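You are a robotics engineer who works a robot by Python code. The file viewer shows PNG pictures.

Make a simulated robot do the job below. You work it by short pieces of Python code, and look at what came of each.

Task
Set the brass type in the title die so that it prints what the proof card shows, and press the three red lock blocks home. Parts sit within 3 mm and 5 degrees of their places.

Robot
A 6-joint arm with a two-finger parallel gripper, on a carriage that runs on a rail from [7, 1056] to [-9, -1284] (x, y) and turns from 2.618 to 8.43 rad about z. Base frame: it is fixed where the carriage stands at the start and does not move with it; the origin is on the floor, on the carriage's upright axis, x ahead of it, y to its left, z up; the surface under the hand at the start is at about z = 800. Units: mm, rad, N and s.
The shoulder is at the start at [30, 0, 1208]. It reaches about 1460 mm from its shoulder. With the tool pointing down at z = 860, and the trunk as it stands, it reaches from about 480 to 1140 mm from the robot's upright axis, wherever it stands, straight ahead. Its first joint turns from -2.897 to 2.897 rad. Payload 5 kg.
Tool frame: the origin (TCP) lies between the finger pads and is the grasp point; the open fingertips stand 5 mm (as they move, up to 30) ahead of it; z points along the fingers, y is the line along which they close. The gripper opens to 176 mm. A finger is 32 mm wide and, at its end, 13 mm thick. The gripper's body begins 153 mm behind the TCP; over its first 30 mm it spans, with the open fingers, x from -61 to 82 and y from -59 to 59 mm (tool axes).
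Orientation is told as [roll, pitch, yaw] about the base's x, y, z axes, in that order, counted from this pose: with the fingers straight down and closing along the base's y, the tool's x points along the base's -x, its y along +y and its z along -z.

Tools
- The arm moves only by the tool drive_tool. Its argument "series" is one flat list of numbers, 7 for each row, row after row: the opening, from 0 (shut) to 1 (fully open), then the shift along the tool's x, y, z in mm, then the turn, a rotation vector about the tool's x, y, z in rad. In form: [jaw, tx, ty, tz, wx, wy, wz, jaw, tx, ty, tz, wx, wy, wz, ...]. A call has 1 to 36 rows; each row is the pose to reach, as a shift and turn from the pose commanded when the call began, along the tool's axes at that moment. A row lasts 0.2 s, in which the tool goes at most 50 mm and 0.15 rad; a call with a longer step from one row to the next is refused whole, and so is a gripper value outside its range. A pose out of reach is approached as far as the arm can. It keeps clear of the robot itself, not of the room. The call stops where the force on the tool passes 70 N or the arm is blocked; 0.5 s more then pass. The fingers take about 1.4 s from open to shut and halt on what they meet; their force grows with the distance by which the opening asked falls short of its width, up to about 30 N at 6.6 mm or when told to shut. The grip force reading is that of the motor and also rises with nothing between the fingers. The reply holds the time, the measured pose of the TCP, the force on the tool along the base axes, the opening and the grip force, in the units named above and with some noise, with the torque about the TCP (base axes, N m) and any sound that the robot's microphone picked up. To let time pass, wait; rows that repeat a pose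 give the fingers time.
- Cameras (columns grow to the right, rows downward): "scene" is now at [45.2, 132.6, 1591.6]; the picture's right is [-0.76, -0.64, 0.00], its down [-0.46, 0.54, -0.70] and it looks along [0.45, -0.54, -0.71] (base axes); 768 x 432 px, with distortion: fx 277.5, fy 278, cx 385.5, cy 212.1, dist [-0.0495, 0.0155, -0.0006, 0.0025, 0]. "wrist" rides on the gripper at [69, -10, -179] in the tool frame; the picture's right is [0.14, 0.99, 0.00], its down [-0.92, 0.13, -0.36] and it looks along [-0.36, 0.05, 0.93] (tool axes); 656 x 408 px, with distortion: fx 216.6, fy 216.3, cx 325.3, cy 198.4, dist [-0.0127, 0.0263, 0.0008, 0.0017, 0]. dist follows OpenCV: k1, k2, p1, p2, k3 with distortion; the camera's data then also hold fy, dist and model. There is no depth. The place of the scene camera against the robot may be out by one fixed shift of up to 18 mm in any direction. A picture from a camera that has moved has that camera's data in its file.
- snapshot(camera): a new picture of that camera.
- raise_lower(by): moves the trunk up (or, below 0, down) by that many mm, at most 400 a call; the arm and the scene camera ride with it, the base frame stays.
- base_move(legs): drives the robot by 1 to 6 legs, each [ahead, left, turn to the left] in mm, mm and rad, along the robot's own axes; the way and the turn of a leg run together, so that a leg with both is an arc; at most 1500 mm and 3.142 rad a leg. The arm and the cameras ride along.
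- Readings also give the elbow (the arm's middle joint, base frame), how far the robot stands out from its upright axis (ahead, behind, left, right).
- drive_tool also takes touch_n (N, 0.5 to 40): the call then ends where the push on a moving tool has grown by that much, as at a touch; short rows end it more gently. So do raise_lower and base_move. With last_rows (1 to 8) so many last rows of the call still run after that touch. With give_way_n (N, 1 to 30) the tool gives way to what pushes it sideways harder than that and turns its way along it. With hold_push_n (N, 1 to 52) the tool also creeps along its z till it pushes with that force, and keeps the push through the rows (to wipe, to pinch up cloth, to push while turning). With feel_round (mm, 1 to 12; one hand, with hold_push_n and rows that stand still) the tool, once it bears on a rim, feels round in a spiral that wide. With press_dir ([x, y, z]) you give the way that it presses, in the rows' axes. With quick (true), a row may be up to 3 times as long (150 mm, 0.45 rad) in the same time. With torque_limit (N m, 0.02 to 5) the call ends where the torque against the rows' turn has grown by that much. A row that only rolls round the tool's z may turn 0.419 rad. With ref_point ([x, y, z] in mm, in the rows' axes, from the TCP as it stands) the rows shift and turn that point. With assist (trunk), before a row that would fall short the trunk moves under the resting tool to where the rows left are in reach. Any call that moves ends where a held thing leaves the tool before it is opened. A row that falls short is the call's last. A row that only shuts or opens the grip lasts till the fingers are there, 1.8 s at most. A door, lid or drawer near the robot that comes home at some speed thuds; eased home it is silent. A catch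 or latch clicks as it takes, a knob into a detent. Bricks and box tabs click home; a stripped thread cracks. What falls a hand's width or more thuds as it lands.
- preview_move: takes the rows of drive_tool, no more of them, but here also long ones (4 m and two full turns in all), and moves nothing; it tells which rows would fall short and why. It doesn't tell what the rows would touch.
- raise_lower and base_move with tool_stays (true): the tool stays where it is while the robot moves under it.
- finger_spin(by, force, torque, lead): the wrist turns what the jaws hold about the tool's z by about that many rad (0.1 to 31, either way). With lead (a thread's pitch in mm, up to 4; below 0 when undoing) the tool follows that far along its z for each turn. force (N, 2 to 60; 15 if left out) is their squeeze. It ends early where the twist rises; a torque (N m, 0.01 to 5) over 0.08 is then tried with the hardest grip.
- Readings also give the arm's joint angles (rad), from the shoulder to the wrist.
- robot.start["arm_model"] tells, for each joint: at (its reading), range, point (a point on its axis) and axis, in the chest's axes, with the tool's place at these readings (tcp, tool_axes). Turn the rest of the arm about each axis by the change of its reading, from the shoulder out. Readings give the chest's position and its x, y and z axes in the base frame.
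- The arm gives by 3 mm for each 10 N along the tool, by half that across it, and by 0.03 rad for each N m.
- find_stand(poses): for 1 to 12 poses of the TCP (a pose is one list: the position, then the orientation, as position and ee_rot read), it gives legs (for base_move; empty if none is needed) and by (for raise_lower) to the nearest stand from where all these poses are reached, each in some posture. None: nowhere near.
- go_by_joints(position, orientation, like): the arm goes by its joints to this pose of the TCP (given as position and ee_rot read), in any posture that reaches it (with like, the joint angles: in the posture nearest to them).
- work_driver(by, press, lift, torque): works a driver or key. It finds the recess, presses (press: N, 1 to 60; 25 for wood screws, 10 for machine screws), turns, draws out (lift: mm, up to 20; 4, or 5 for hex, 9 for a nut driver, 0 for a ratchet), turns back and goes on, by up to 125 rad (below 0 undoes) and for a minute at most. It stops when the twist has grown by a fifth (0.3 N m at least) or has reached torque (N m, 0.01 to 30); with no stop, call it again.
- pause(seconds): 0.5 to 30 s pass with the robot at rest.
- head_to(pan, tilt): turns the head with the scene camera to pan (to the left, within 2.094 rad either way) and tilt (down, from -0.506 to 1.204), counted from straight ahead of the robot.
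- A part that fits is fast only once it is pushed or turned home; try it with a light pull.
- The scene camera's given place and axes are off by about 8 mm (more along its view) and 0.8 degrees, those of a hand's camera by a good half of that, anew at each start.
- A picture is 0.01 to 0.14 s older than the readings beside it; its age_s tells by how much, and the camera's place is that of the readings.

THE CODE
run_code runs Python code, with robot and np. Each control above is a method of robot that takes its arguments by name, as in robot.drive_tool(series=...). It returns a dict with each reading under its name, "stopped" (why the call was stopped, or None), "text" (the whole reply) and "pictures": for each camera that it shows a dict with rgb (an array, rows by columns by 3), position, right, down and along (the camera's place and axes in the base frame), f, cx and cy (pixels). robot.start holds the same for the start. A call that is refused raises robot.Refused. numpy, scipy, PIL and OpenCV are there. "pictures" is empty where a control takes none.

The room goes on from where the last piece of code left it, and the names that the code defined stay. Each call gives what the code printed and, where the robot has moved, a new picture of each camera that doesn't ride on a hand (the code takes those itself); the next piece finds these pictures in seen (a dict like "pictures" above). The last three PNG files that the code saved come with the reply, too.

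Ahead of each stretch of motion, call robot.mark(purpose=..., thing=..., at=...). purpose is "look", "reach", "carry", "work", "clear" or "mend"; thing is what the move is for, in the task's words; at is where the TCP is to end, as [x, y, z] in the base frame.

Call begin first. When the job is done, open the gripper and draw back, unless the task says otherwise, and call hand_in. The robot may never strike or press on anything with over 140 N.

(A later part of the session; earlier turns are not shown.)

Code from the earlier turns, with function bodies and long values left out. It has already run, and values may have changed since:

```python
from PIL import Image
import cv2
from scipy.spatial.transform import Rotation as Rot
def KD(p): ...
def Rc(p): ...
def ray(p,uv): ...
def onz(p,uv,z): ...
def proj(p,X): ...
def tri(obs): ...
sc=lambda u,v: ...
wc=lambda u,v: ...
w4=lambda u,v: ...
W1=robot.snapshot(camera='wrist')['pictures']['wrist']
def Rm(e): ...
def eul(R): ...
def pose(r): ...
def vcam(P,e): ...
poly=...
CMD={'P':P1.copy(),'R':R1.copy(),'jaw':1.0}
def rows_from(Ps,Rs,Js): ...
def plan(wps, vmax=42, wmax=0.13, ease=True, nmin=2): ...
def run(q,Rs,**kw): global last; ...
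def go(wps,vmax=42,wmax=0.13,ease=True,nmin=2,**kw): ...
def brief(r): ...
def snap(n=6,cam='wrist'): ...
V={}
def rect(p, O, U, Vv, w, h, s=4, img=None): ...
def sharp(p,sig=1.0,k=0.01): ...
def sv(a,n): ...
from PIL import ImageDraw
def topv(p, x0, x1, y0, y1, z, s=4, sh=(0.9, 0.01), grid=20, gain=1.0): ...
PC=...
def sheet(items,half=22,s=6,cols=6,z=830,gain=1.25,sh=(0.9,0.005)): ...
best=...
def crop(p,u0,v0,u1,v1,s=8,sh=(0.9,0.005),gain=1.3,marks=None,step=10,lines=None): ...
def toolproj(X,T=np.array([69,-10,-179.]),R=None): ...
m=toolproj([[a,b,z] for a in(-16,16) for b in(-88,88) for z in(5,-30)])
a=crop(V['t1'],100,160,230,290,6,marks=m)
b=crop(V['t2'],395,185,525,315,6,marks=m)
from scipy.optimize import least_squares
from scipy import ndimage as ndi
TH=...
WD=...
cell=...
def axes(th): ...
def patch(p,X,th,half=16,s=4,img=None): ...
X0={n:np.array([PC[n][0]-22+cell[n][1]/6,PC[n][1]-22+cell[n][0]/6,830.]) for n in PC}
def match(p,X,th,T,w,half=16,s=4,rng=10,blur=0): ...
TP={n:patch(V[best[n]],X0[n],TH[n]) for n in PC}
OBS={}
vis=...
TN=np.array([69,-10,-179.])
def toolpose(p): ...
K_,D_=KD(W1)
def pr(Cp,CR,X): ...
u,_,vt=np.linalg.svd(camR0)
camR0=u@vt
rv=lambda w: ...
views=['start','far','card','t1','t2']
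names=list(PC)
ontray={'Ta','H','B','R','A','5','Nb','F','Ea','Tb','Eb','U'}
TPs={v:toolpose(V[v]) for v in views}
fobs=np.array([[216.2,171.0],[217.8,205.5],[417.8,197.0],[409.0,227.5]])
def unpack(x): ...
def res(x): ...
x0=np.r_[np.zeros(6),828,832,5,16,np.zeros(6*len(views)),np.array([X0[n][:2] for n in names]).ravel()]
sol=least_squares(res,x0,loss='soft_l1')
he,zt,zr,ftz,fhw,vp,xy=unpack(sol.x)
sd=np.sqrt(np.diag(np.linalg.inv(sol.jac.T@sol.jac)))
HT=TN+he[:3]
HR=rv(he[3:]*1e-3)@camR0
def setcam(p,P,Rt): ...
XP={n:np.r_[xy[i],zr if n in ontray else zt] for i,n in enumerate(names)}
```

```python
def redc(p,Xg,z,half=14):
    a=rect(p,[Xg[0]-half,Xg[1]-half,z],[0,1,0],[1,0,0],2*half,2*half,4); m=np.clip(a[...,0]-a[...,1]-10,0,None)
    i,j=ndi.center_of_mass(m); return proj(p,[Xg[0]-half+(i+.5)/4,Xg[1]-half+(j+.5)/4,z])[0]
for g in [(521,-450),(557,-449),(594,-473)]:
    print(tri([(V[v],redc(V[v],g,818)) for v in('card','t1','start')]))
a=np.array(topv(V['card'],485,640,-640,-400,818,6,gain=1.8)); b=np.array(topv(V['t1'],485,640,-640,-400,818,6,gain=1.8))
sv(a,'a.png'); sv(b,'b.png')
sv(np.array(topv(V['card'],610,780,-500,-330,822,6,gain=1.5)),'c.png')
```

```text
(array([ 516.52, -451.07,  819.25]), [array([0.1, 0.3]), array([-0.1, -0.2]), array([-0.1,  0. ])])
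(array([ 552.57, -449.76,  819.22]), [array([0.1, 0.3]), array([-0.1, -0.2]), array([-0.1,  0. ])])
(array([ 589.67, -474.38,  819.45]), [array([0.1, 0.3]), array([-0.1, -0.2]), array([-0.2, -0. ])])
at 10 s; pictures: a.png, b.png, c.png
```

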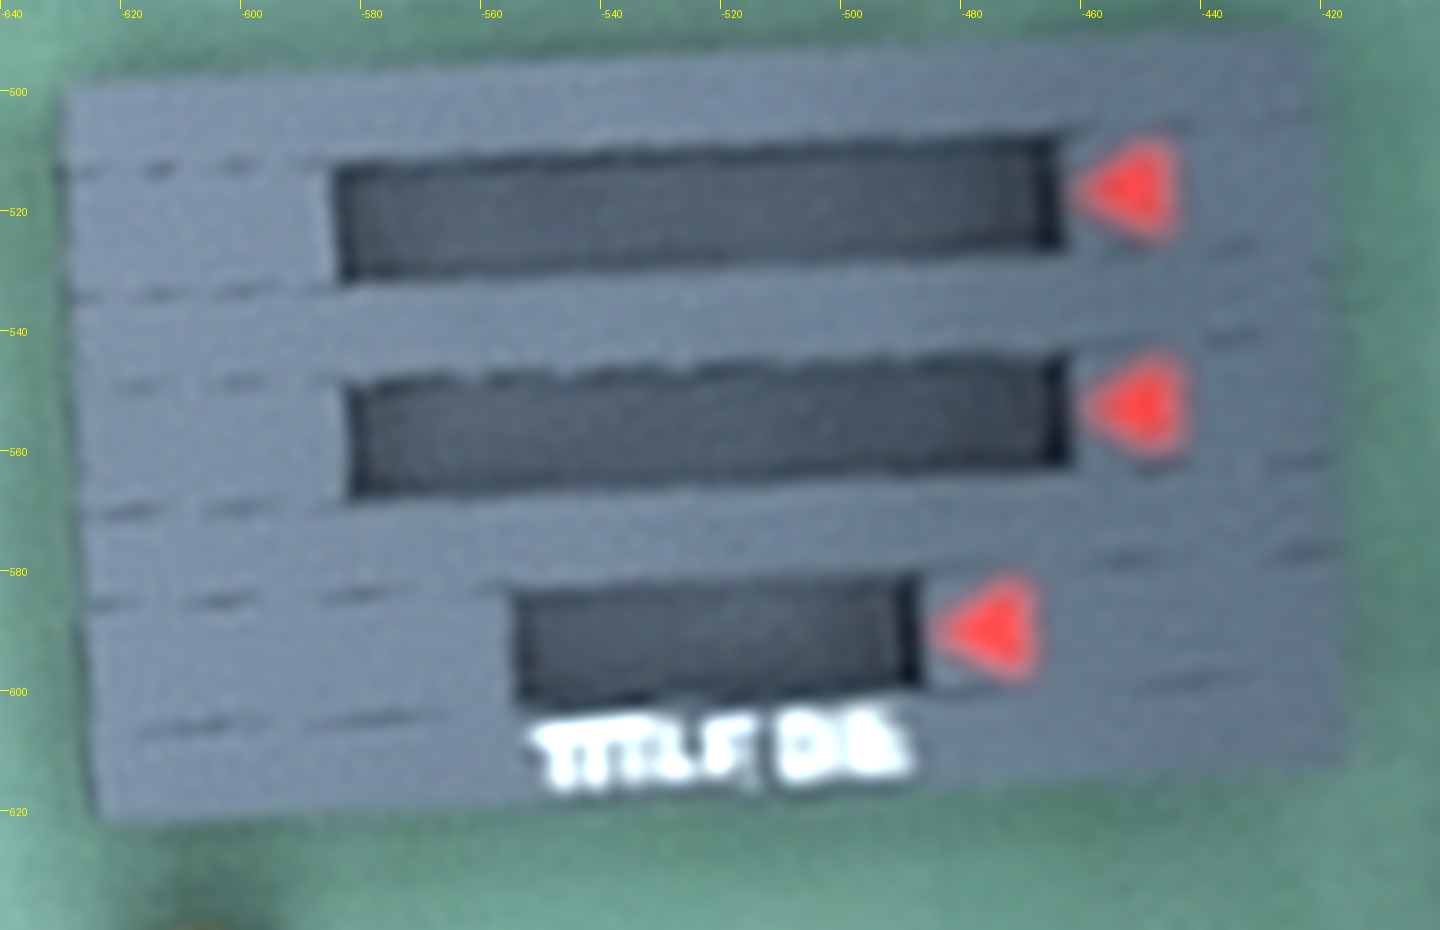

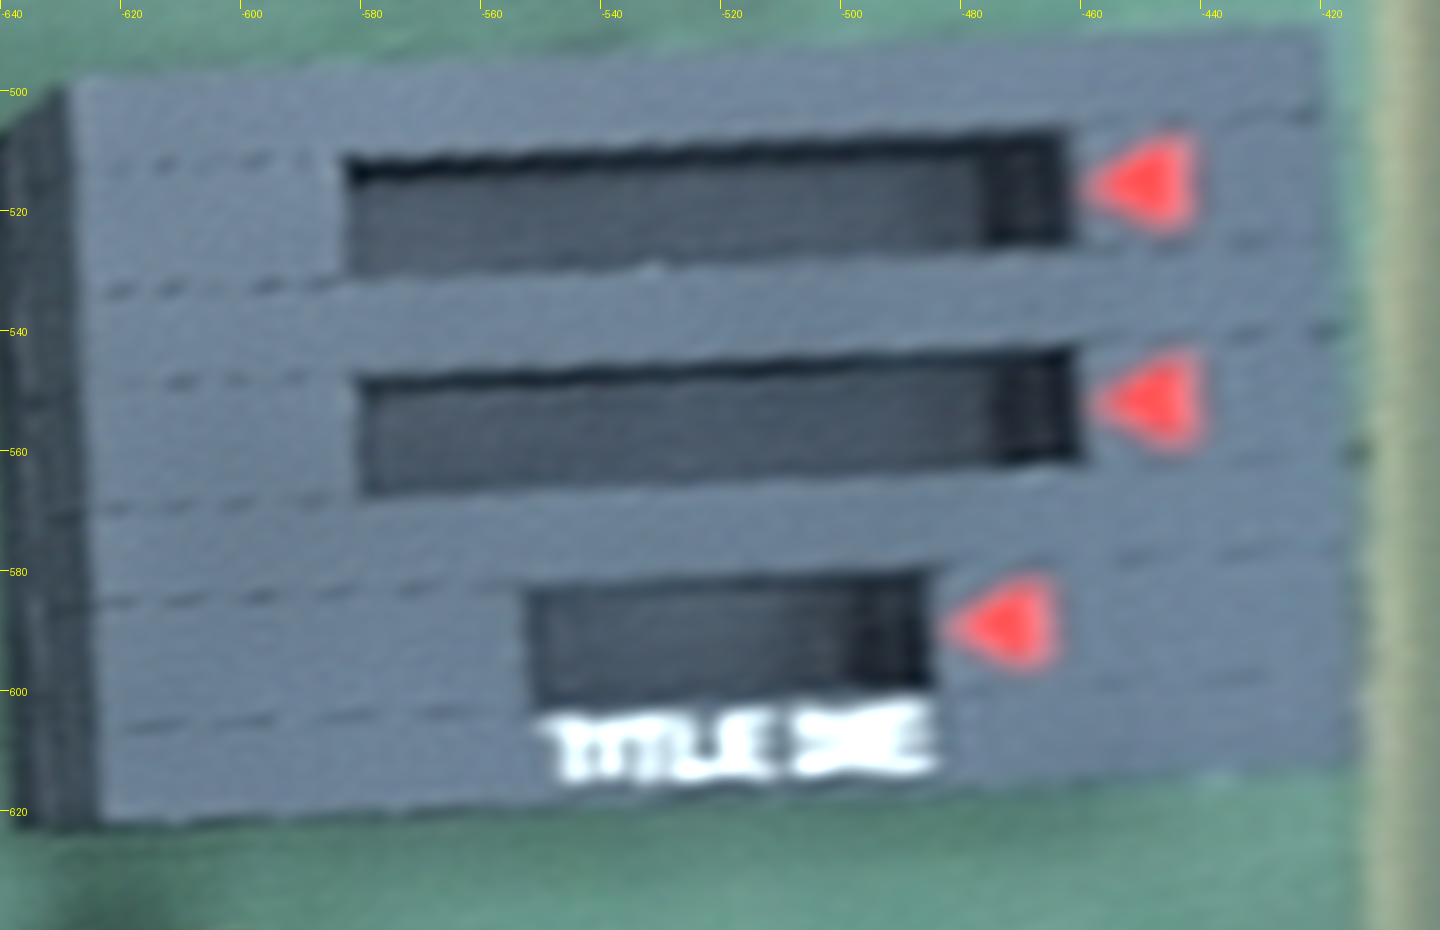

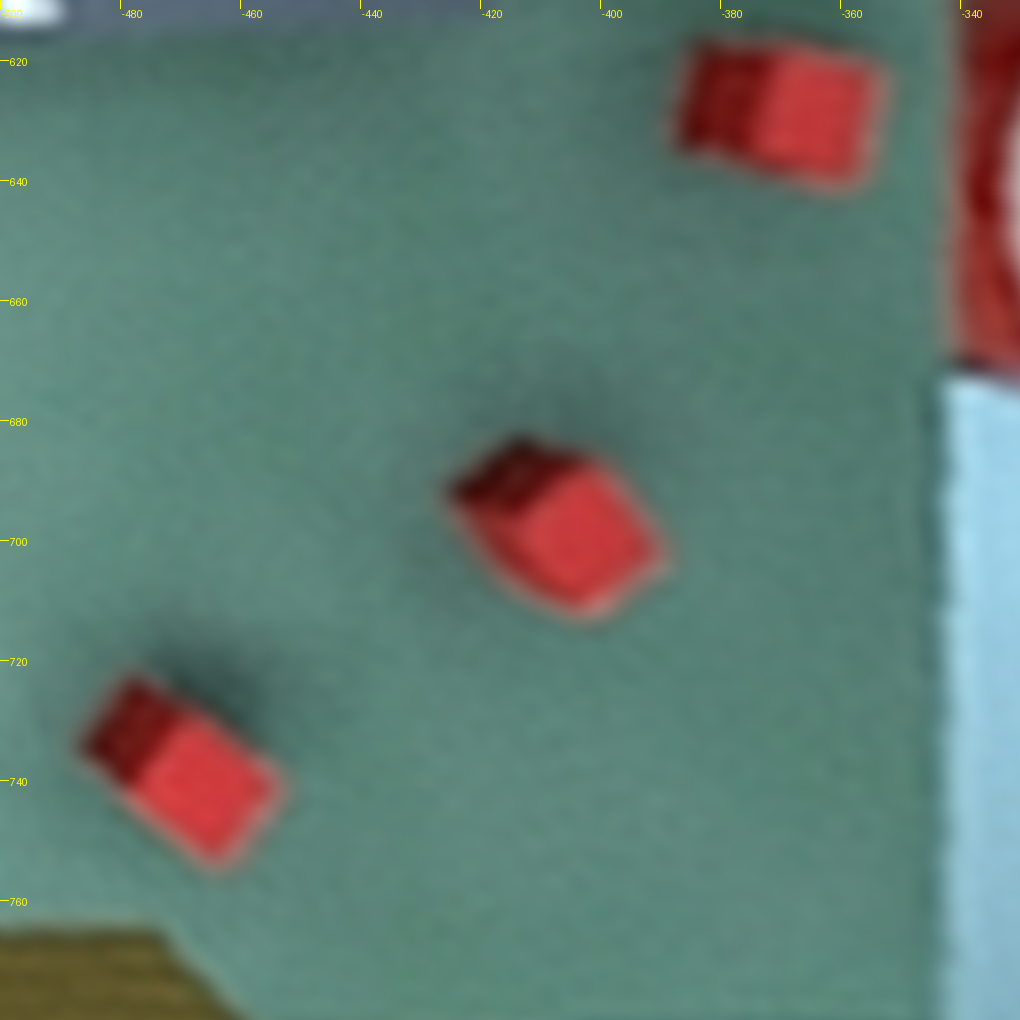

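```python
def tsheet(items,half=14,s=8,cols=7,gain=1.25,b=19.5,sh=(0.9,0.005)):
    ims=[]
    for n,p,X,th,w in items:
        key=('sh',sh)
        if key not in p: p[key]=sharp(p,*sh)
        im=Image.fromarray(np.clip(patch(p,X,th,half,s,p[key])*gain,0,255).astype(np.uint8)); d=ImageDraw.Draw(im); c=half*s
        d.rectangle([c-w/2*s-.5,c-b/2*s-.5,c+w/2*s-.5,c+b/2*s-.5],outline='red'); d.text((3,3),n,fill='cyan'); ims.append(np.array(im))
    cols=min(cols,len(ims))
    while len(ims)%cols: ims.append(ims[0]*0)
    return np.vstack([np.hstack(ims[i:i+cols]) for i in range(0,len(ims),cols)])
XB={n:onz(V[best[n]],[OBS[best[n],n][0]],XP[n][2])[0] for n in names}
sv(tsheet([(n,V[best[n]],XB[n],TH[n],WD[n]) for n in names]),'a.png')
a=crop(V['t2'],235,95,325,135,8); b=crop(V['t1'],225,195,315,235,8); c=crop(V['card'],215,40,305,80,8); d=crop(V['t2'],235,300,325,340,8)
sv(np.vstack([np.hstack([a,b]),np.hstack([c,d])]),'b.png')
```

```text
at 10 s; pictures: a.png, b.png
```

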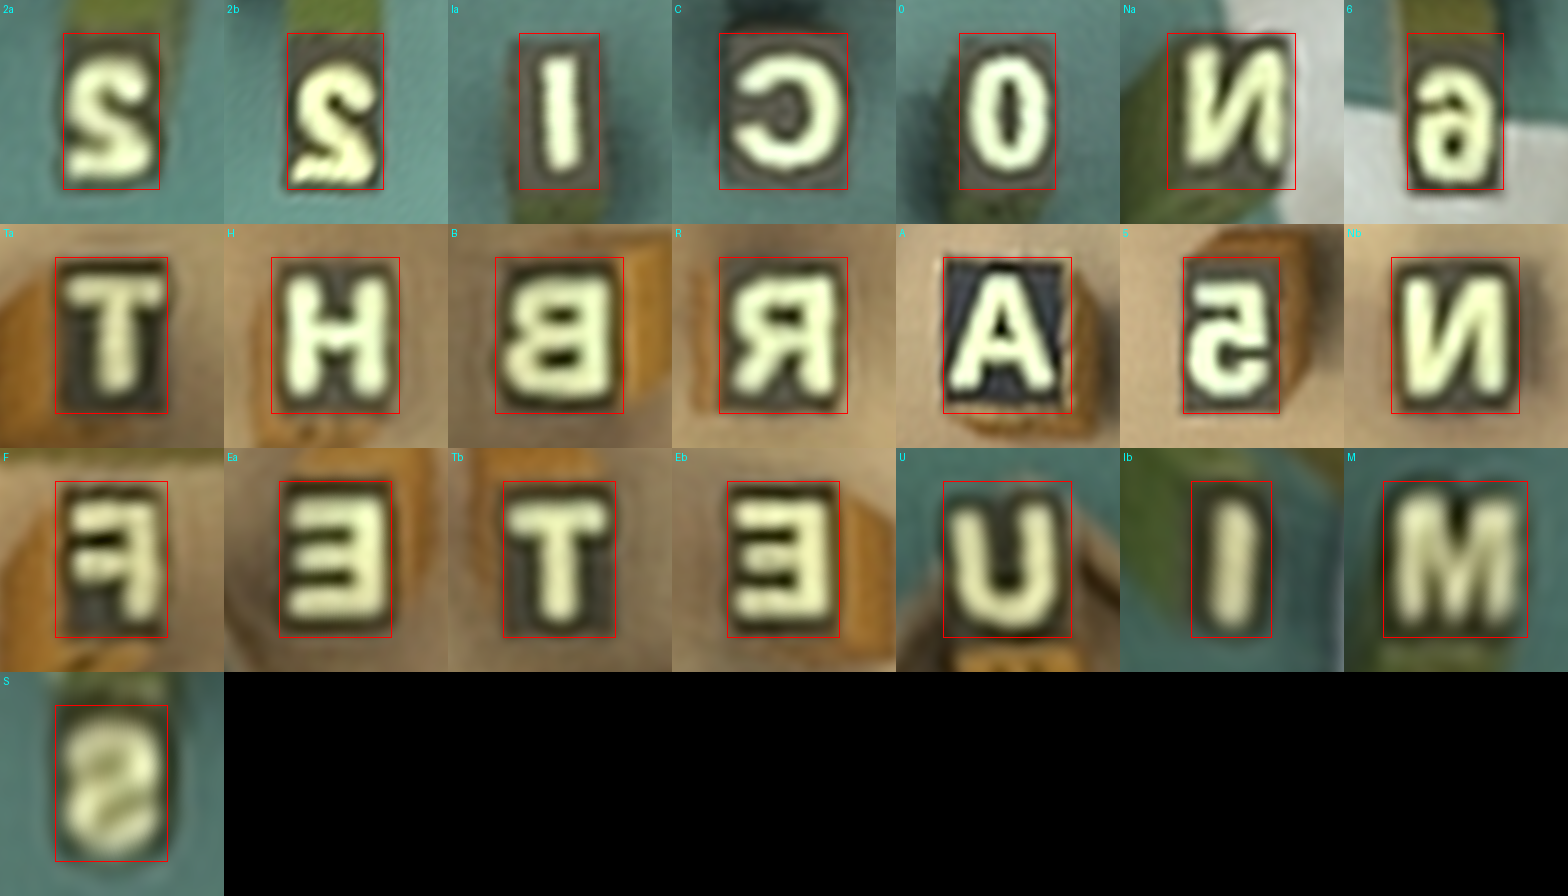

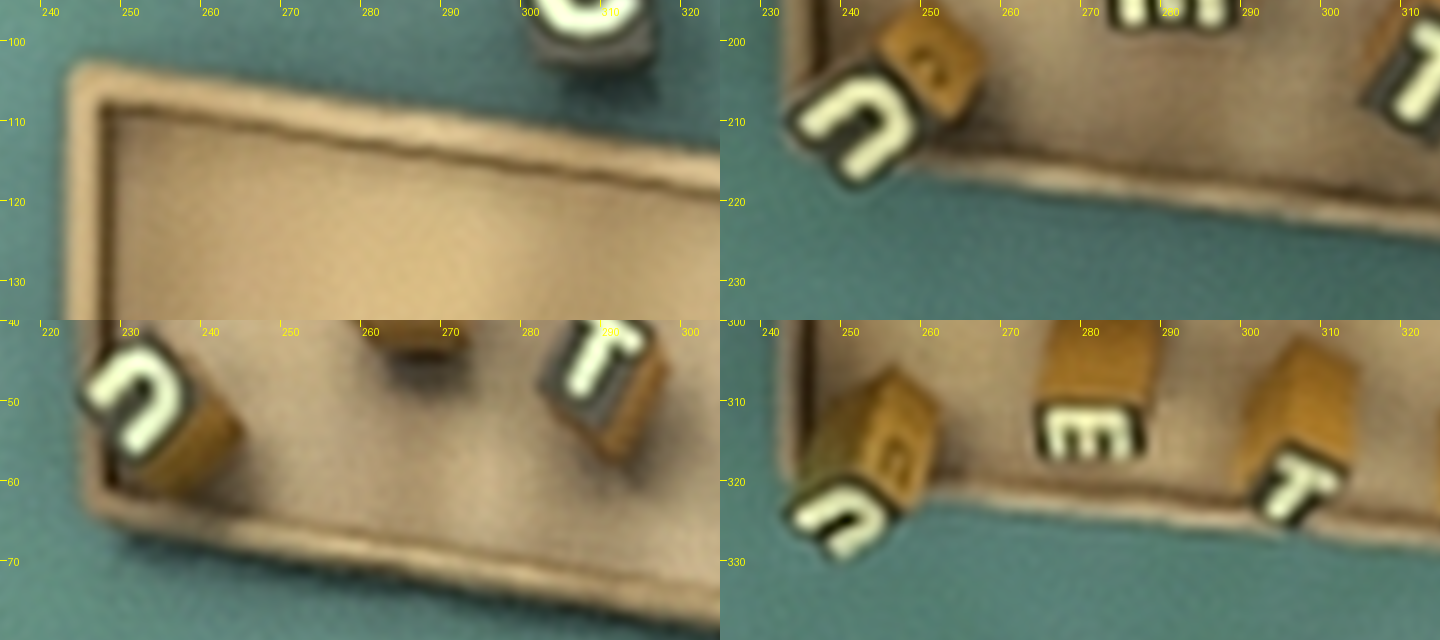

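```python
def glyphbox(p,X,th,w,half=14,s=8):
    key=('sh',(0.9,0.005))
    if key not in p: p[key]=sharp(p,0.9,0.005)
    a=patch(p,X,th,half,s,p[key]); g=(a[...,1]+a[...,2])/2
    yy,xx=np.mgrid[:g.shape[0],:g.shape[1]]; uu=(xx+.5)/s-half; vv=(yy+.5)/s-half
    inn=(abs(uu)<w/2)&(abs(vv)<9)
    hi=np.percentile(g[inn],95); lo=np.percentile(g[inn],10)
    m=(g>(hi+lo)/2)&(a[...,1]>a[...,0]-3)&(a[...,1]>a[...,2]+12)&(abs(uu)<w/2+1.8)&(abs(vv)<11.5)
    m=ndi.binary_opening(m,iterations=2); L,k=ndi.label(m)
    keep=[i+1 for i in range(k) if (L[inn]==i+1).sum()>200]; m=np.isin(L,keep)
    u0,u1,v0,v1=uu[m].min(),uu[m].max(),vv[m].min(),vv[m].max()
    rt,dn=axes(th); return np.array(X)+rt*(u0+u1)/2+dn*(v0+v1)/2,(u1-u0,v1-v0)
TH.update({'2a':176,'2b':187,'Ia':37,'C':-79,'0':172,'Na':-104,'6':6,'Ta':15,'B':186,'A':17,'Nb':9,'Ea':147,'Tb':62,'Eb':186,'U':-140,'Ib':90,'M':-71,'S':88})
XG={}
for n in names:
    Y,sz=glyphbox(V[best[n]],XB[n],TH[n],WD[n]); XG[n]=XP[n]+(Y-XB[n]); TP[n]=patch(V[best[n]],Y,TH[n]); print(n,XG[n],np.array(sz))
print('rim',tri([(V['t2'],(243.8,102.8)),(V['far'],(278.3,301.8))]),tri([(V['card'],(225.3,64.3)),(V['t1'],(233,214))]))
from matplotlib.path import Path as MP
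def poly(c,th,a0,a1,b0,b1):
    rt,dn=axes(th); return np.array([(np.array(c)+rt*a+dn*b)[:2] for a,b in((a0,b0),(a1,b0),(a1,b1),(a0,b1))])
def dense(P): return np.concatenate([np.linspace(P[i],P[(i+1)%4],40) for i in range(4)])
def pdist(A,B):
    a,b=dense(A),dense(B)
    if MP(A).contains_points(b).any() or MP(B).contains_points(a).any(): return -1
    return np.min(np.linalg.norm(a[:,None]-b[None],axis=2))
def clearance(n,left,th=None,g=28,e=2):
    th=TH[n] if th is None else th; a1=WD[n]/2-e
    F=[poly(XG[n],th,a1-32,a1,g/2,g/2+14),poly(XG[n],th,a1-32,a1,-g/2-14,-g/2)]
    return min((round(min(pdist(f,poly(XG[m],TH[m],-WD[m]/2,WD[m]/2,-10,10)) for f in F),1),m) for m in left if m!=n)
order=['C','A','B','Ia','Nb','Ea','Ta','M','Ib','Na','U','Tb','Eb','S','2b','0','2a','6']
left=list(names)
for n in order: print(n,clearance(n,left)); left.remove(n)
```

```text
2a [ 421.94 -953.46  824.53] [10.12 14.38]
2b [ 376.83 -885.45  824.53] [ 9.88 14.12]
Ia [  586.34 -1061.11   824.53] [ 3.88 13.5 ]
C [  679.61 -1047.     824.53] [12.62 13.75]
0 [  721.85 -1069.85   824.53] [ 9.38 13.75]
Na [ 777.31 -970.38  824.53] [13.5  14.25]
6 [ 779.62 -806.49  824.53] [ 9.25 13.75]
Ta [ 570.17 -944.09  830.21] [11.25 14.25]
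H [ 596.38 -985.48  830.21] [12. 14.]
B [ 608.15 -944.25  830.21] [12.62 14.38]
R [ 649.32 -985.31  830.21] [12.12 14.38]
A [ 621.26 -903.39  830.21] [12.62 14.  ]
5 [ 702.82 -892.39  830.21] [ 9.5  13.75]
Nb [ 641.91 -822.51  830.21] [12.   14.12]
F [ 545.28 -750.92  830.21] [ 9.5  14.38]
Ea [ 609.55 -739.54  830.21] [11.38 14.38]
Tb [ 649.59 -744.94  830.21] [11.88 14.5 ]
Eb [ 687.32 -754.17  830.21] [11.12 14.25]
U [ 730.42 -726.76  830.21] [12.62 14.75]
Ib [ 485.5  -666.28  824.53] [ 5. 15.]
M [ 652.3  -609.21  824.53] [14.88 15.12]
S [ 688.67 -549.35  824.53] [11.12 15.88]
rim (array([  747.9 , -1027.11,   807.49]), [array([-0.2,  1.2]), array([-0.4, -0.1])]) (array([ 749.6 , -709.97,  809.43]), [array([-0.2, -0. ]), array([ 0.2, -0. ])])
Traceback (most recent call last):
  File "code18", line 19, in <module>
    from matplotlib.path import Path as MP
ModuleNotFoundError: No module named 'matplotlib'
at 10 s; pictures: none, as the robot has not moved
```

```python
def poly(c,th,a0,a1,b0,b1):
    rt,dn=axes(th); return np.array([(np.array(c)+rt*a+dn*b)[:2] for a,b in((a0,b0),(a1,b0),(a1,b1),(a0,b1))])
def dense(P): return np.concatenate([np.linspace(P[i],P[(i+1)%4],40) for i in range(4)])
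def pdist(A,B):
    if cv2.intersectConvexConvex(A.astype(np.float32),B.astype(np.float32))[0]>0: return -1
    a,b=dense(A),dense(B)
    return np.min(np.linalg.norm(a[:,None]-b[None],axis=2))
def clearance(n,left,th=None,g=28,e=2):
    th=TH[n] if th is None else th; a1=WD[n]/2-e
    F=[poly(XG[n],th,a1-32,a1,g/2,g/2+14),poly(XG[n],th,a1-32,a1,-g/2-14,-g/2)]
    return min((round(min(pdist(f,poly(XG[m],TH[m],-WD[m]/2,WD[m]/2,-10,10)) for f in F),1),m) for m in left if m!=n)
order=['C','A','B','Ia','Nb','Ea','Ta','M','Ib','Na','U','Tb','Eb','S','2b','0','2a','6']
left=list(names)
for n in order: print(n,clearance(n,left)); left.remove(n)
```

```text
C (np.float64(20.3), '0')
A (np.float64(0.4), 'B')
B (-1, 'Ta')
Ia (np.float64(48.4), 'H')
Nb (np.float64(46.7), '5')
Ea (np.float64(0.7), 'Tb')
Ta (np.float64(10.9), 'H')
M (np.float64(38.1), 'S')
Ib (np.float64(53.8), 'F')
Na (np.float64(60.0), '5')
U (np.float64(10.4), 'Eb')
Tb (np.float64(2.6), 'Eb')
Eb (np.float64(70.0), '6')
S (np.float64(209.9), 'F')
2b (np.float64(61.2), '2a')
0 (np.float64(59.3), 'R')
2a (np.float64(138.0), 'H')
6 (np.float64(64.6), '5')
at 10 s; pictures: none, as the robot has not moved
```

```python
import itertools
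def clearance(n,left,th=None,g=26,e=2):
    th=TH[n] if th is None else th; a1=WD[n]/2-e
    F=[poly(XG[n],th,a1-32,a1,g/2,g/2+13),poly(XG[n],th,a1-32,a1,-g/2-13,-g/2)]
    return min((round(float(min(pdist(f,poly(XG[m],TH[m],-WD[m]/2,WD[m]/2,-9.7,9.7)) for f in F)),1),m) for m in left if m!=n)
for first in (1,2):
  for E in itertools.permutations(['Ea','Eb']):
    for T in itertools.permutations(['Ta','Tb']):
        r1=['A','B',E[0],T[0]]; r2=['U',T[1],E[1]]
        left=list(names); o=[]
        for n in (r1+r2 if first==1 else r2+r1): o.append((n,)+clearance(n,left)); left.remove(n)
        print(first,o)
```

```text
1 [('A', 0.8, 'B'), ('B', 1.1, 'Ta'), ('Ea', 2.7, 'Tb'), ('Ta', 10.7, 'H'), ('U', 12.7, 'Eb'), ('Tb', 1.8, 'Eb'), ('Eb', 52.6, 'Nb')]
1 [('A', 0.8, 'B'), ('B', 1.1, 'Ta'), ('Ea', 2.7, 'Tb'), ('Tb', 1.8, 'Eb'), ('U', 12.7, 'Eb'), ('Ta', 10.7, 'H'), ('Eb', 52.6, 'Nb')]
1 [('A', 0.8, 'B'), ('B', 1.1, 'Ta'), ('Eb', -1.0, 'Tb'), ('Ta', 10.7, 'H'), ('U', 37.1, 'Tb'), ('Tb', 23.0, 'Ea'), ('Ea', 33.3, 'F')]
1 [('A', 0.8, 'B'), ('B', 1.1, 'Ta'), ('Eb', -1.0, 'Tb'), ('Tb', 23.0, 'Ea'), ('U', 73.9, 'Ea'), ('Ta', 10.7, 'H'), ('Ea', 33.3, 'F')]
2 [('U', 12.7, 'Eb'), ('Tb', 1.8, 'Eb'), ('Eb', 37.9, 'Ea'), ('A', 0.8, 'B'), ('B', 1.1, 'Ta'), ('Ea', 33.3, 'F'), ('Ta', 10.7, 'H')]
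2 [('U', 12.7, 'Eb'), ('Ta', -1.0, 'B'), ('Eb', -1.0, 'Tb'), ('A', 0.8, 'B'), ('B', 24.8, 'H'), ('Ea', 2.7, 'Tb'), ('Tb', 34.3, 'Nb')]
2 [('U', 12.7, 'Eb'), ('Tb', 1.8, 'Eb'), ('Ea', 33.3, 'F'), ('A', 0.8, 'B'), ('B', 1.1, 'Ta'), ('Eb', 52.6, 'Nb'), ('Ta', 10.7, 'H')]
2 [('U', 12.7, 'Eb'), ('Ta', -1.0, 'B'), ('Ea', 2.7, 'Tb'), ('A', 0.8, 'B'), ('B', 24.8, 'H'), ('Eb', -1.0, 'Tb'), ('Tb', 34.3, 'Nb')]
at 10 s; pictures: none, as the robot has not moved
```

```python
GW=176.2; TIPZ=30.0; DEPTH=11.0; EDGE=2.0; FH=15.8
def wrapyaw(y,P):
    q1=np.arctan2(-(P[1]+403),P[0]); c=[y+k*2*np.pi for k in(-2,-1,0,1,2) if -2.95-q1<y+k*2*np.pi<2.95-q1]
    return min(c,key=lambda a:abs(a-CMD['yaw'])) if c else None
def grasp_pose(n,mode,X=None,th=None,e=None):
    X=XG[n] if X is None else X; th=TH[n] if th is None else th; e=EDGE if e is None else e
    rt,dn=axes(th); P=X+rt*(WD[n]/2-e-FH); P[2]=X[2]-DEPTH+TIPZ
    return P,wrapyaw(np.radians(th+90*mode),P)
def look(n=10):
    p=snap(n); P,Rt=toolpose(p); setcam(p,P,Rt); p['cmdyaw']=CMD['yaw']; return p
P,yw=grasp_pose('C',1); print(P,np.degrees(yw))
robot.mark(purpose="reach",thing="brass type C",at=list(map(float,P)))
r=go([(P[0],P[1],P[2]+32,yw,29/GW)]); brief(r)
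p=look(); V['hC']=p; print(p['P'],eul(p['R'])*1e3,CMD['P'])
Image.fromarray(p['rgb']).resize((1312,816),Image.LANCZOS).save('w.png')
def tp(X): return pr(HT,HR,X)
g=r['grip_width']/2
sv(crop(p,270,130,380,240,9,marks=tp([[a,b,30] for a in(-FH,FH) for b in(-g,g)])),'a.png')
```

```text
[  669.99 -1048.87   843.53] 11.0
{'t': 12.9, 'position': [669.2, -1048.6, 876.2], 'ee_rot': [0.005, 0.003, 0.192], 'contact_force': [0.4, 0.3, 0.2], 'grip_width': 29.2, 'grip_force': 0.1, 'stopped': None} [0.798, 0.984, 0.0, 1.429, 0.0, 0.735, -0.981]
[  669.87 -1048.69   876.74] [  5.03   3.09 189.63] [  669.99 -1048.87   875.53]
at 13 s; pictures: scene, w.png, a.png
```

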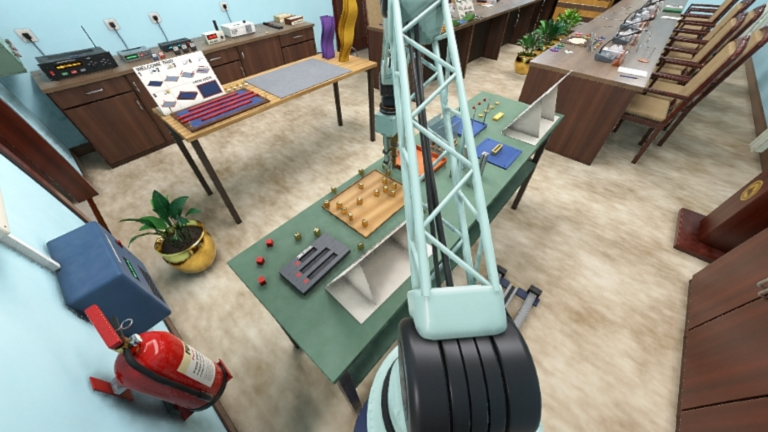

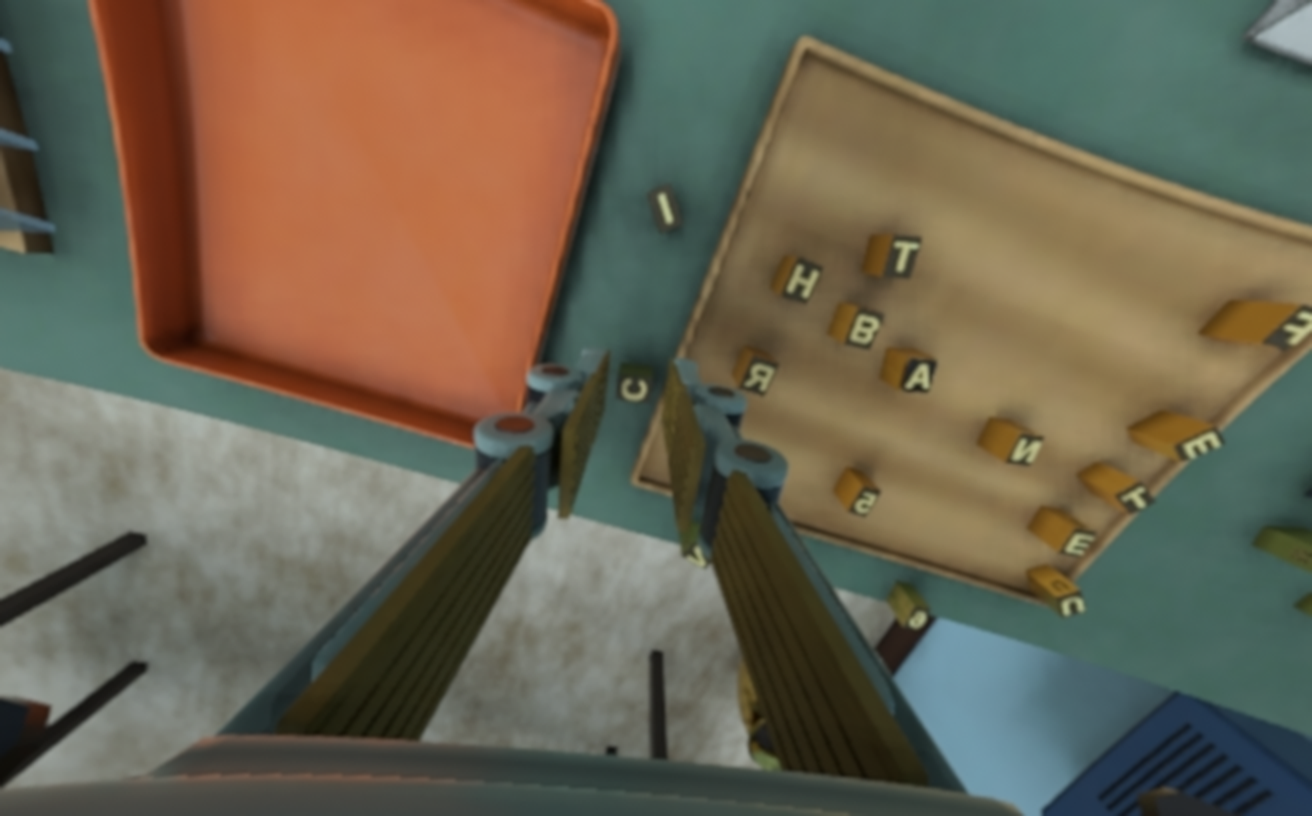

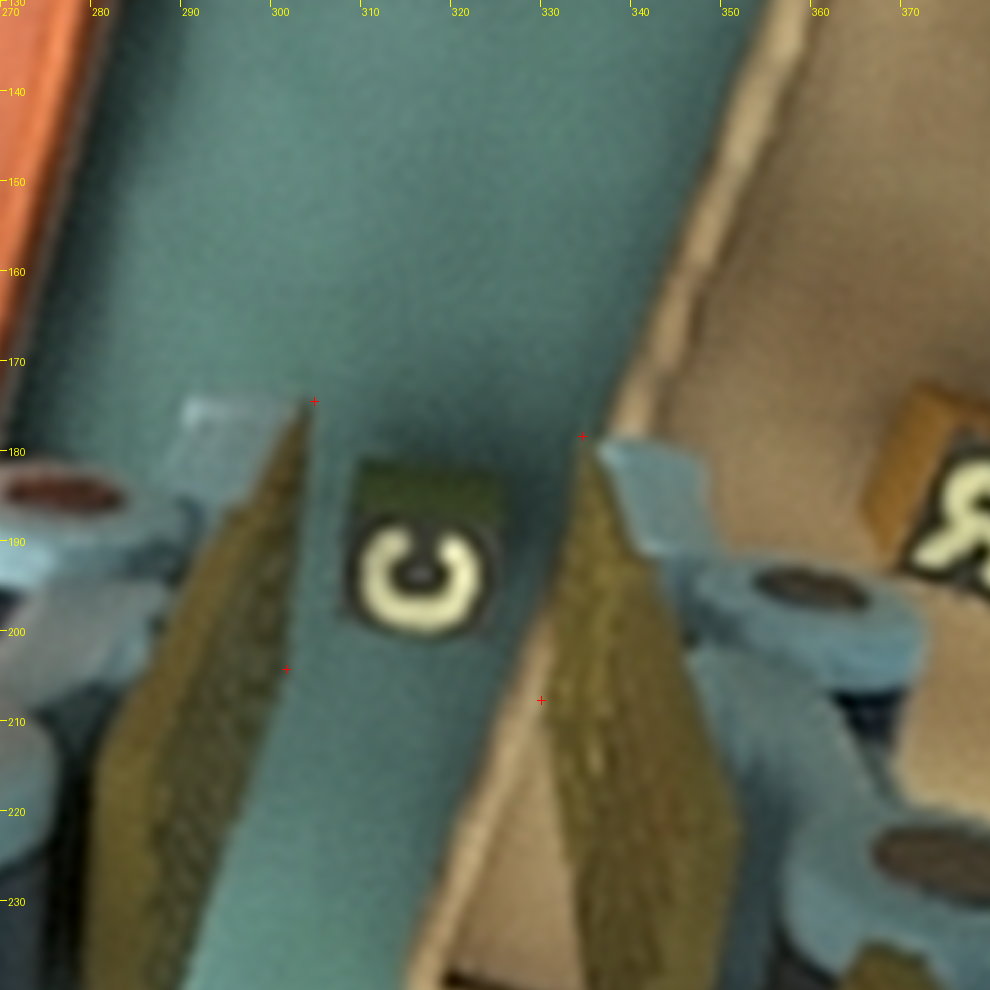

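```python
def meas(p,n,rng=5):
    Y,c=match(p,XG[n],TH[n],TP[n],WD[n],rng=rng); return Y,c
for n in ['C','Ia','H','R','B','Ta','A','5','Nb','Ea','Tb','Eb','U','6']:
    Y,c=meas(p,n); print(n,(Y-XG[n])[:2],round(c,2), glyphbox(p,Y,TH[n],WD[n])[0][:2]-XG[n][:2])
sv(tsheet([(n,p,meas(p,n)[0],TH[n],WD[n]) for n in['C','Ia','B','A','Ta','Nb']]),'a.png')
```

```text
C [ 1.13 -0.24] 0.95 [1.33 0.06]
Ia [1.14 0.09] 0.99 [1.09 0.05]
H [1.26 0.06] 0.98 [1.26 0.06]
R [ 1.14 -0.14] 0.97 [ 1.2  -0.33]
B [1.23 0.14] 0.95 [1.24 0.08]
Ta [1.29 0.09] 0.98 [1.27 0.4 ]
A [ 1.4  -0.29] 0.85 [ 1.66 -0.28]
5 [ 1.46 -0.2 ] 0.83 [ 1.4  -0.51]
Nb [ 1.4  -0.19] 0.9 [ 1.39 -0.57]
Ea [ 1.74 -0.29] 0.89 [ 1.72 -0.21]
Tb [ 1.51 -0.56] 0.94 [ 1.43 -0.45]
Eb [ 1.6  -0.45] 0.96 [ 1.64 -0.83]
U [ 1.62 -0.41] 0.93 [ 1.53 -0.49]
6 [ 0.64 -1.36] 0.74 [ 1.47 -0.89]
at 13 s; pictures: a.png
```

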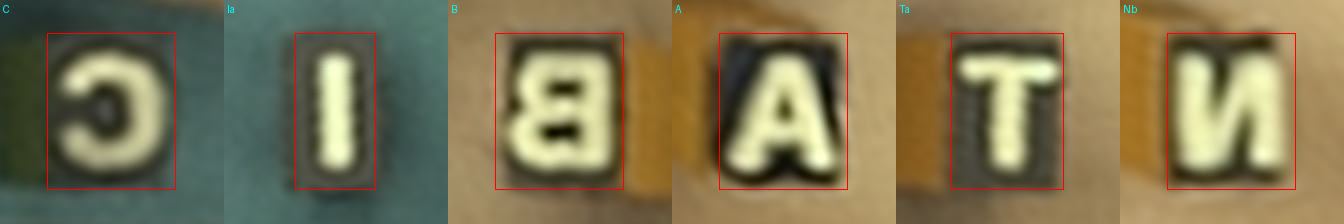

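```python
def setjaw(w,rows=1):
    q=np.array([list(CMD['P'])+[CMD['yaw'],w/GW]]*rows); return run(q,[CMD['R']]*rows)
def intool(p,X): return (np.array(X)-p['P'])@p['R']
Y,c=meas(p,'C'); Pt,yw=grasp_pose('C',1,X=Y)
T=CMD['P'].copy(); T[:2]+=(Pt-p['P'])[:2]; T[2]=Pt[2]-0.3; print(T)
r=go([(*T,yw)],vmax=14,touch_n=5); brief(r)
if not r['stopped']:
    p=look(); V['gC0']=p; Y,c=meas(p,'C'); print('before',p['P'],intool(p,Y),c)
    r=setjaw(12); brief(r)
    p=look(); V['gC1']=p; Y,c=meas(p,'C'); print('after',p['P'],intool(p,Y),c)
    g=r['grip_width']/2
    sv(np.hstack([crop(V['gC0'],280,150,360,240,9),crop(p,280,150,360,240,9,marks=tp([[a,b,30] for a in(-FH,FH) for b in(-g,g)]))]),'a.png')
```

```text
[  671.24 -1049.29   843.23]
{'t': 14.7, 'position': [670.0, -1050.0, 844.4], 'ee_rot': [0.005, 0.003, 0.194], 'contact_force': [-0.2, 1.2, -0.4], 'grip_width': 29.2, 'grip_force': 0.1, 'stopped': None} [0.798, 1.021, 0.0, 1.424, 0.0, 0.702, -0.983]
before [  670.14 -1049.25   843.46] [-10.1    0.32  18.91] 0.94859135
{'t': 15.2, 'position': [670.9, -1050.0, 843.5], 'ee_rot': [0.005, 0.003, 0.194], 'contact_force': [-0.3, 0.3, 0.5], 'grip_width': 19.8, 'grip_force': 21.1, 'stopped': None} [0.798, 1.023, 0.0, 1.424, 0.0, 0.7, -0.981]
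after [  670.82 -1049.38   843.12] [-10.38  -0.08  18.55] 0.8220406
at 15 s; pictures: scene, a.png
```

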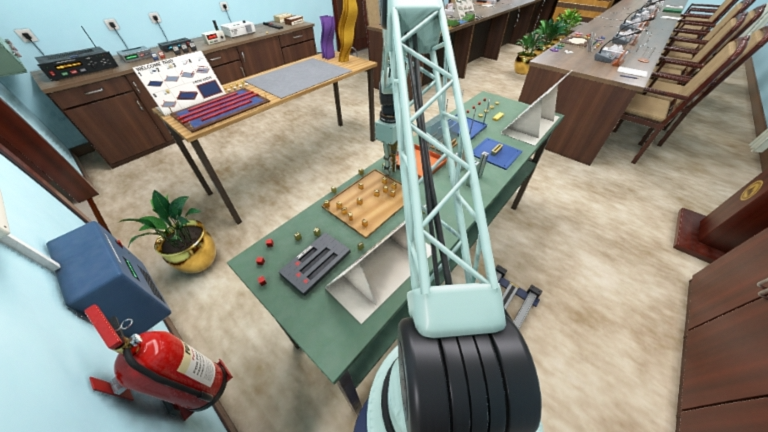

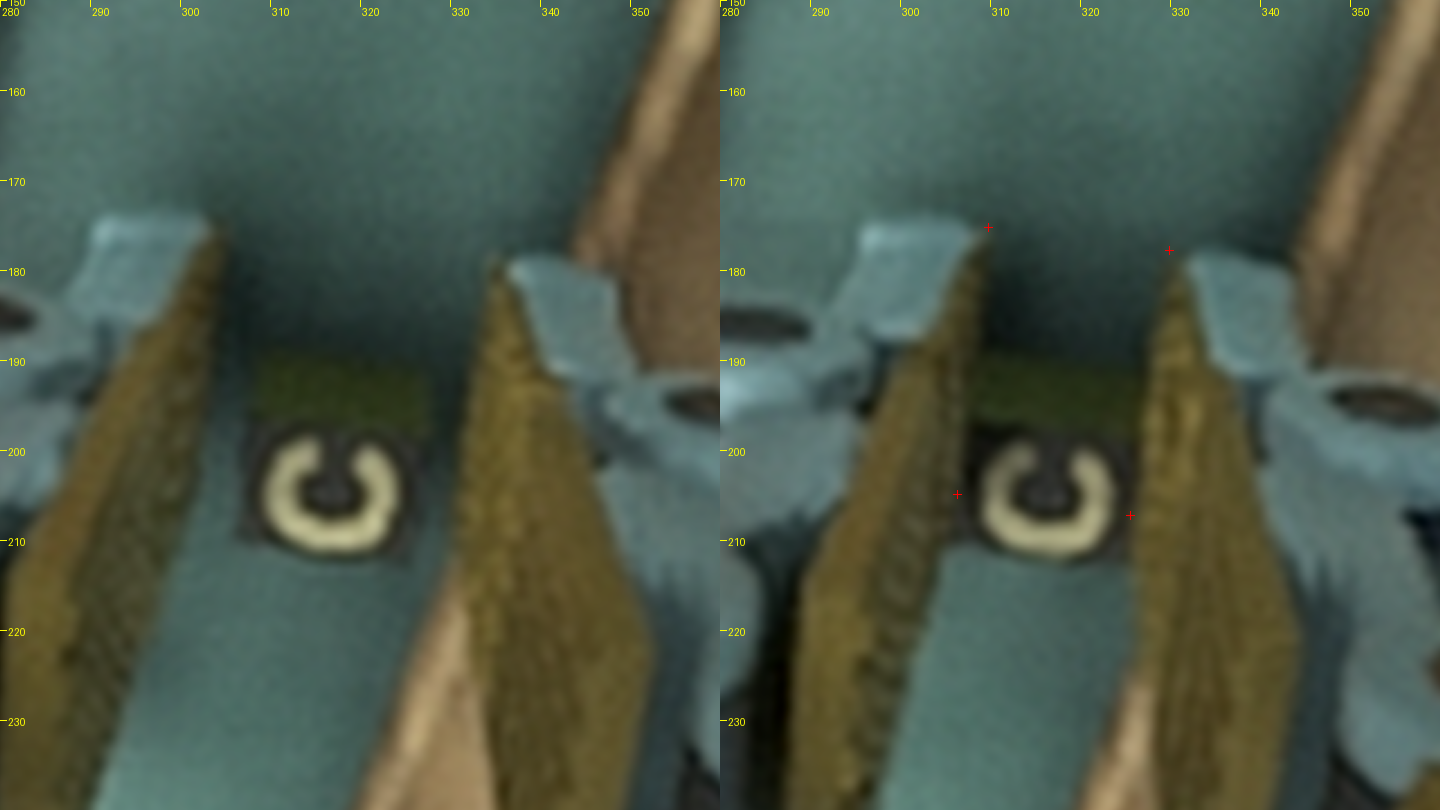

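```python
DTH=2.05; drt,ddn=axes(DTH); ZD=819.3
ROW={1:np.array([516.95,-463.0,ZD]),2:np.array([553.0,-461.7,ZD]),3:np.array([590.1,-486.5,ZD])}
def arc(T,yaw,jaw=None,ztop=903,up=20,down=14,jaw0=None):
    S=CMD['P']; y0=CMD['yaw']; T=np.array(T,float); L=np.linalg.norm((T-S)[:2]); j0=CMD['jaw']; j=j0 if jaw is None else jaw
    f=min(0.35,45/max(L,1)); w=[]
    if up>0: w.append((S[0],S[1],S[2]+up,y0,j0))
    a=S+(T-S)*f; b=S+(T-S)*(1-f)
    w.append((a[0],a[1],ztop,y0+(yaw-y0)*f,j0+(j-j0)*f)); w.append((b[0],b[1],ztop,y0+(yaw-y0)*(1-f*0.8),j))
    if down>0: w.append((T[0],T[1],T[2]+down,yaw,j))
    w.append((T[0],T[1],T[2],yaw,j)); return w
zpick=CMD['P'][2]
T=ROW[1]-drt*(3+8+10.2); T[2]=zpick+9+10+6; print(T)
w=arc(T,np.radians(90+DTH)); q,Rs=plan(w); print(q.round(1)); print(robot.preview_move(series=rows_from(q[:,:3],Rs,q[:,4]))['text'])
```

```text
[ 517.71 -484.19  868.23]
[[  671.2 -1049.3   864.1     0.2     0.1]
 [  664.7 -1025.1   895.8     0.3     0.1]
 [  654.1  -986.4   903.      0.4     0.1]
 [  643.2  -946.2   903.      0.5     0.1]
 [  632.3  -906.    903.      0.6     0.1]
 [  621.4  -865.8   903.      0.7     0.1]
 [  610.5  -825.5   903.      0.8     0.1]
 [  599.5  -785.3   903.      0.9     0.1]
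 [  588.6  -745.1   903.      1.      0.1]
 [  577.7  -704.9   903.      1.1     0.1]
 [  566.8  -664.7   903.      1.2     0.1]
 [  555.8  -624.5   903.      1.3     0.1]
 [  544.9  -584.3   903.      1.4     0.1]
 [  534.   -544.1   903.      1.5     0.1]
 [  523.2  -504.5   898.2     1.6     0.1]
 [  517.7  -484.2   880.7     1.6     0.1]
 [  517.7  -484.2   868.2     1.6     0.1]]
every row is in reach
at 15 s; pictures: scene
```

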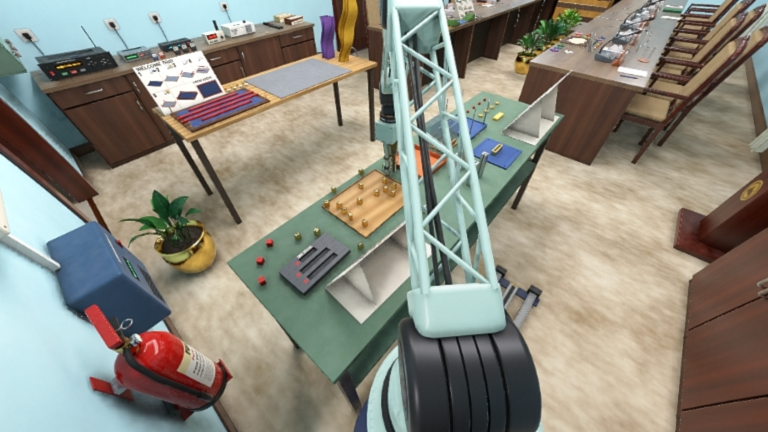

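```python
robot.mark(purpose="carry",thing="brass type C",at=[float(T[0]),float(T[1]+3),852.0])
r=run(q,Rs); brief(r)
p=look(16); V['pC']=p; print(p['P'],eul(p['R'])*1e3,CMD['P'])
Image.fromarray(p['rgb']).resize((1312,816),Image.LANCZOS).save('w.png')
topv(p,470,640,-650,-410,ZD,6,gain=1.6).save('t.png')
sv(crop(p,280,150,360,240,9),'a.png')
```

```text
{'t': 19.2, 'position': [515.3, -485.3, 869.5], 'ee_rot': [-0.001, 0.0, 1.604], 'contact_force': [0.4, 0.4, -0.5], 'grip_width': 19.8, 'grip_force': 30.0, 'stopped': None} [0.178, 0.705, 0.0, 2.447, -0.047, -0.012, -1.724]
[ 516.03 -485.22  869.52] [  -1.12   -1.9  1603.61] [ 517.71 -484.19  868.23]
at 19 s; pictures: scene, w.png, t.png, a.png
```

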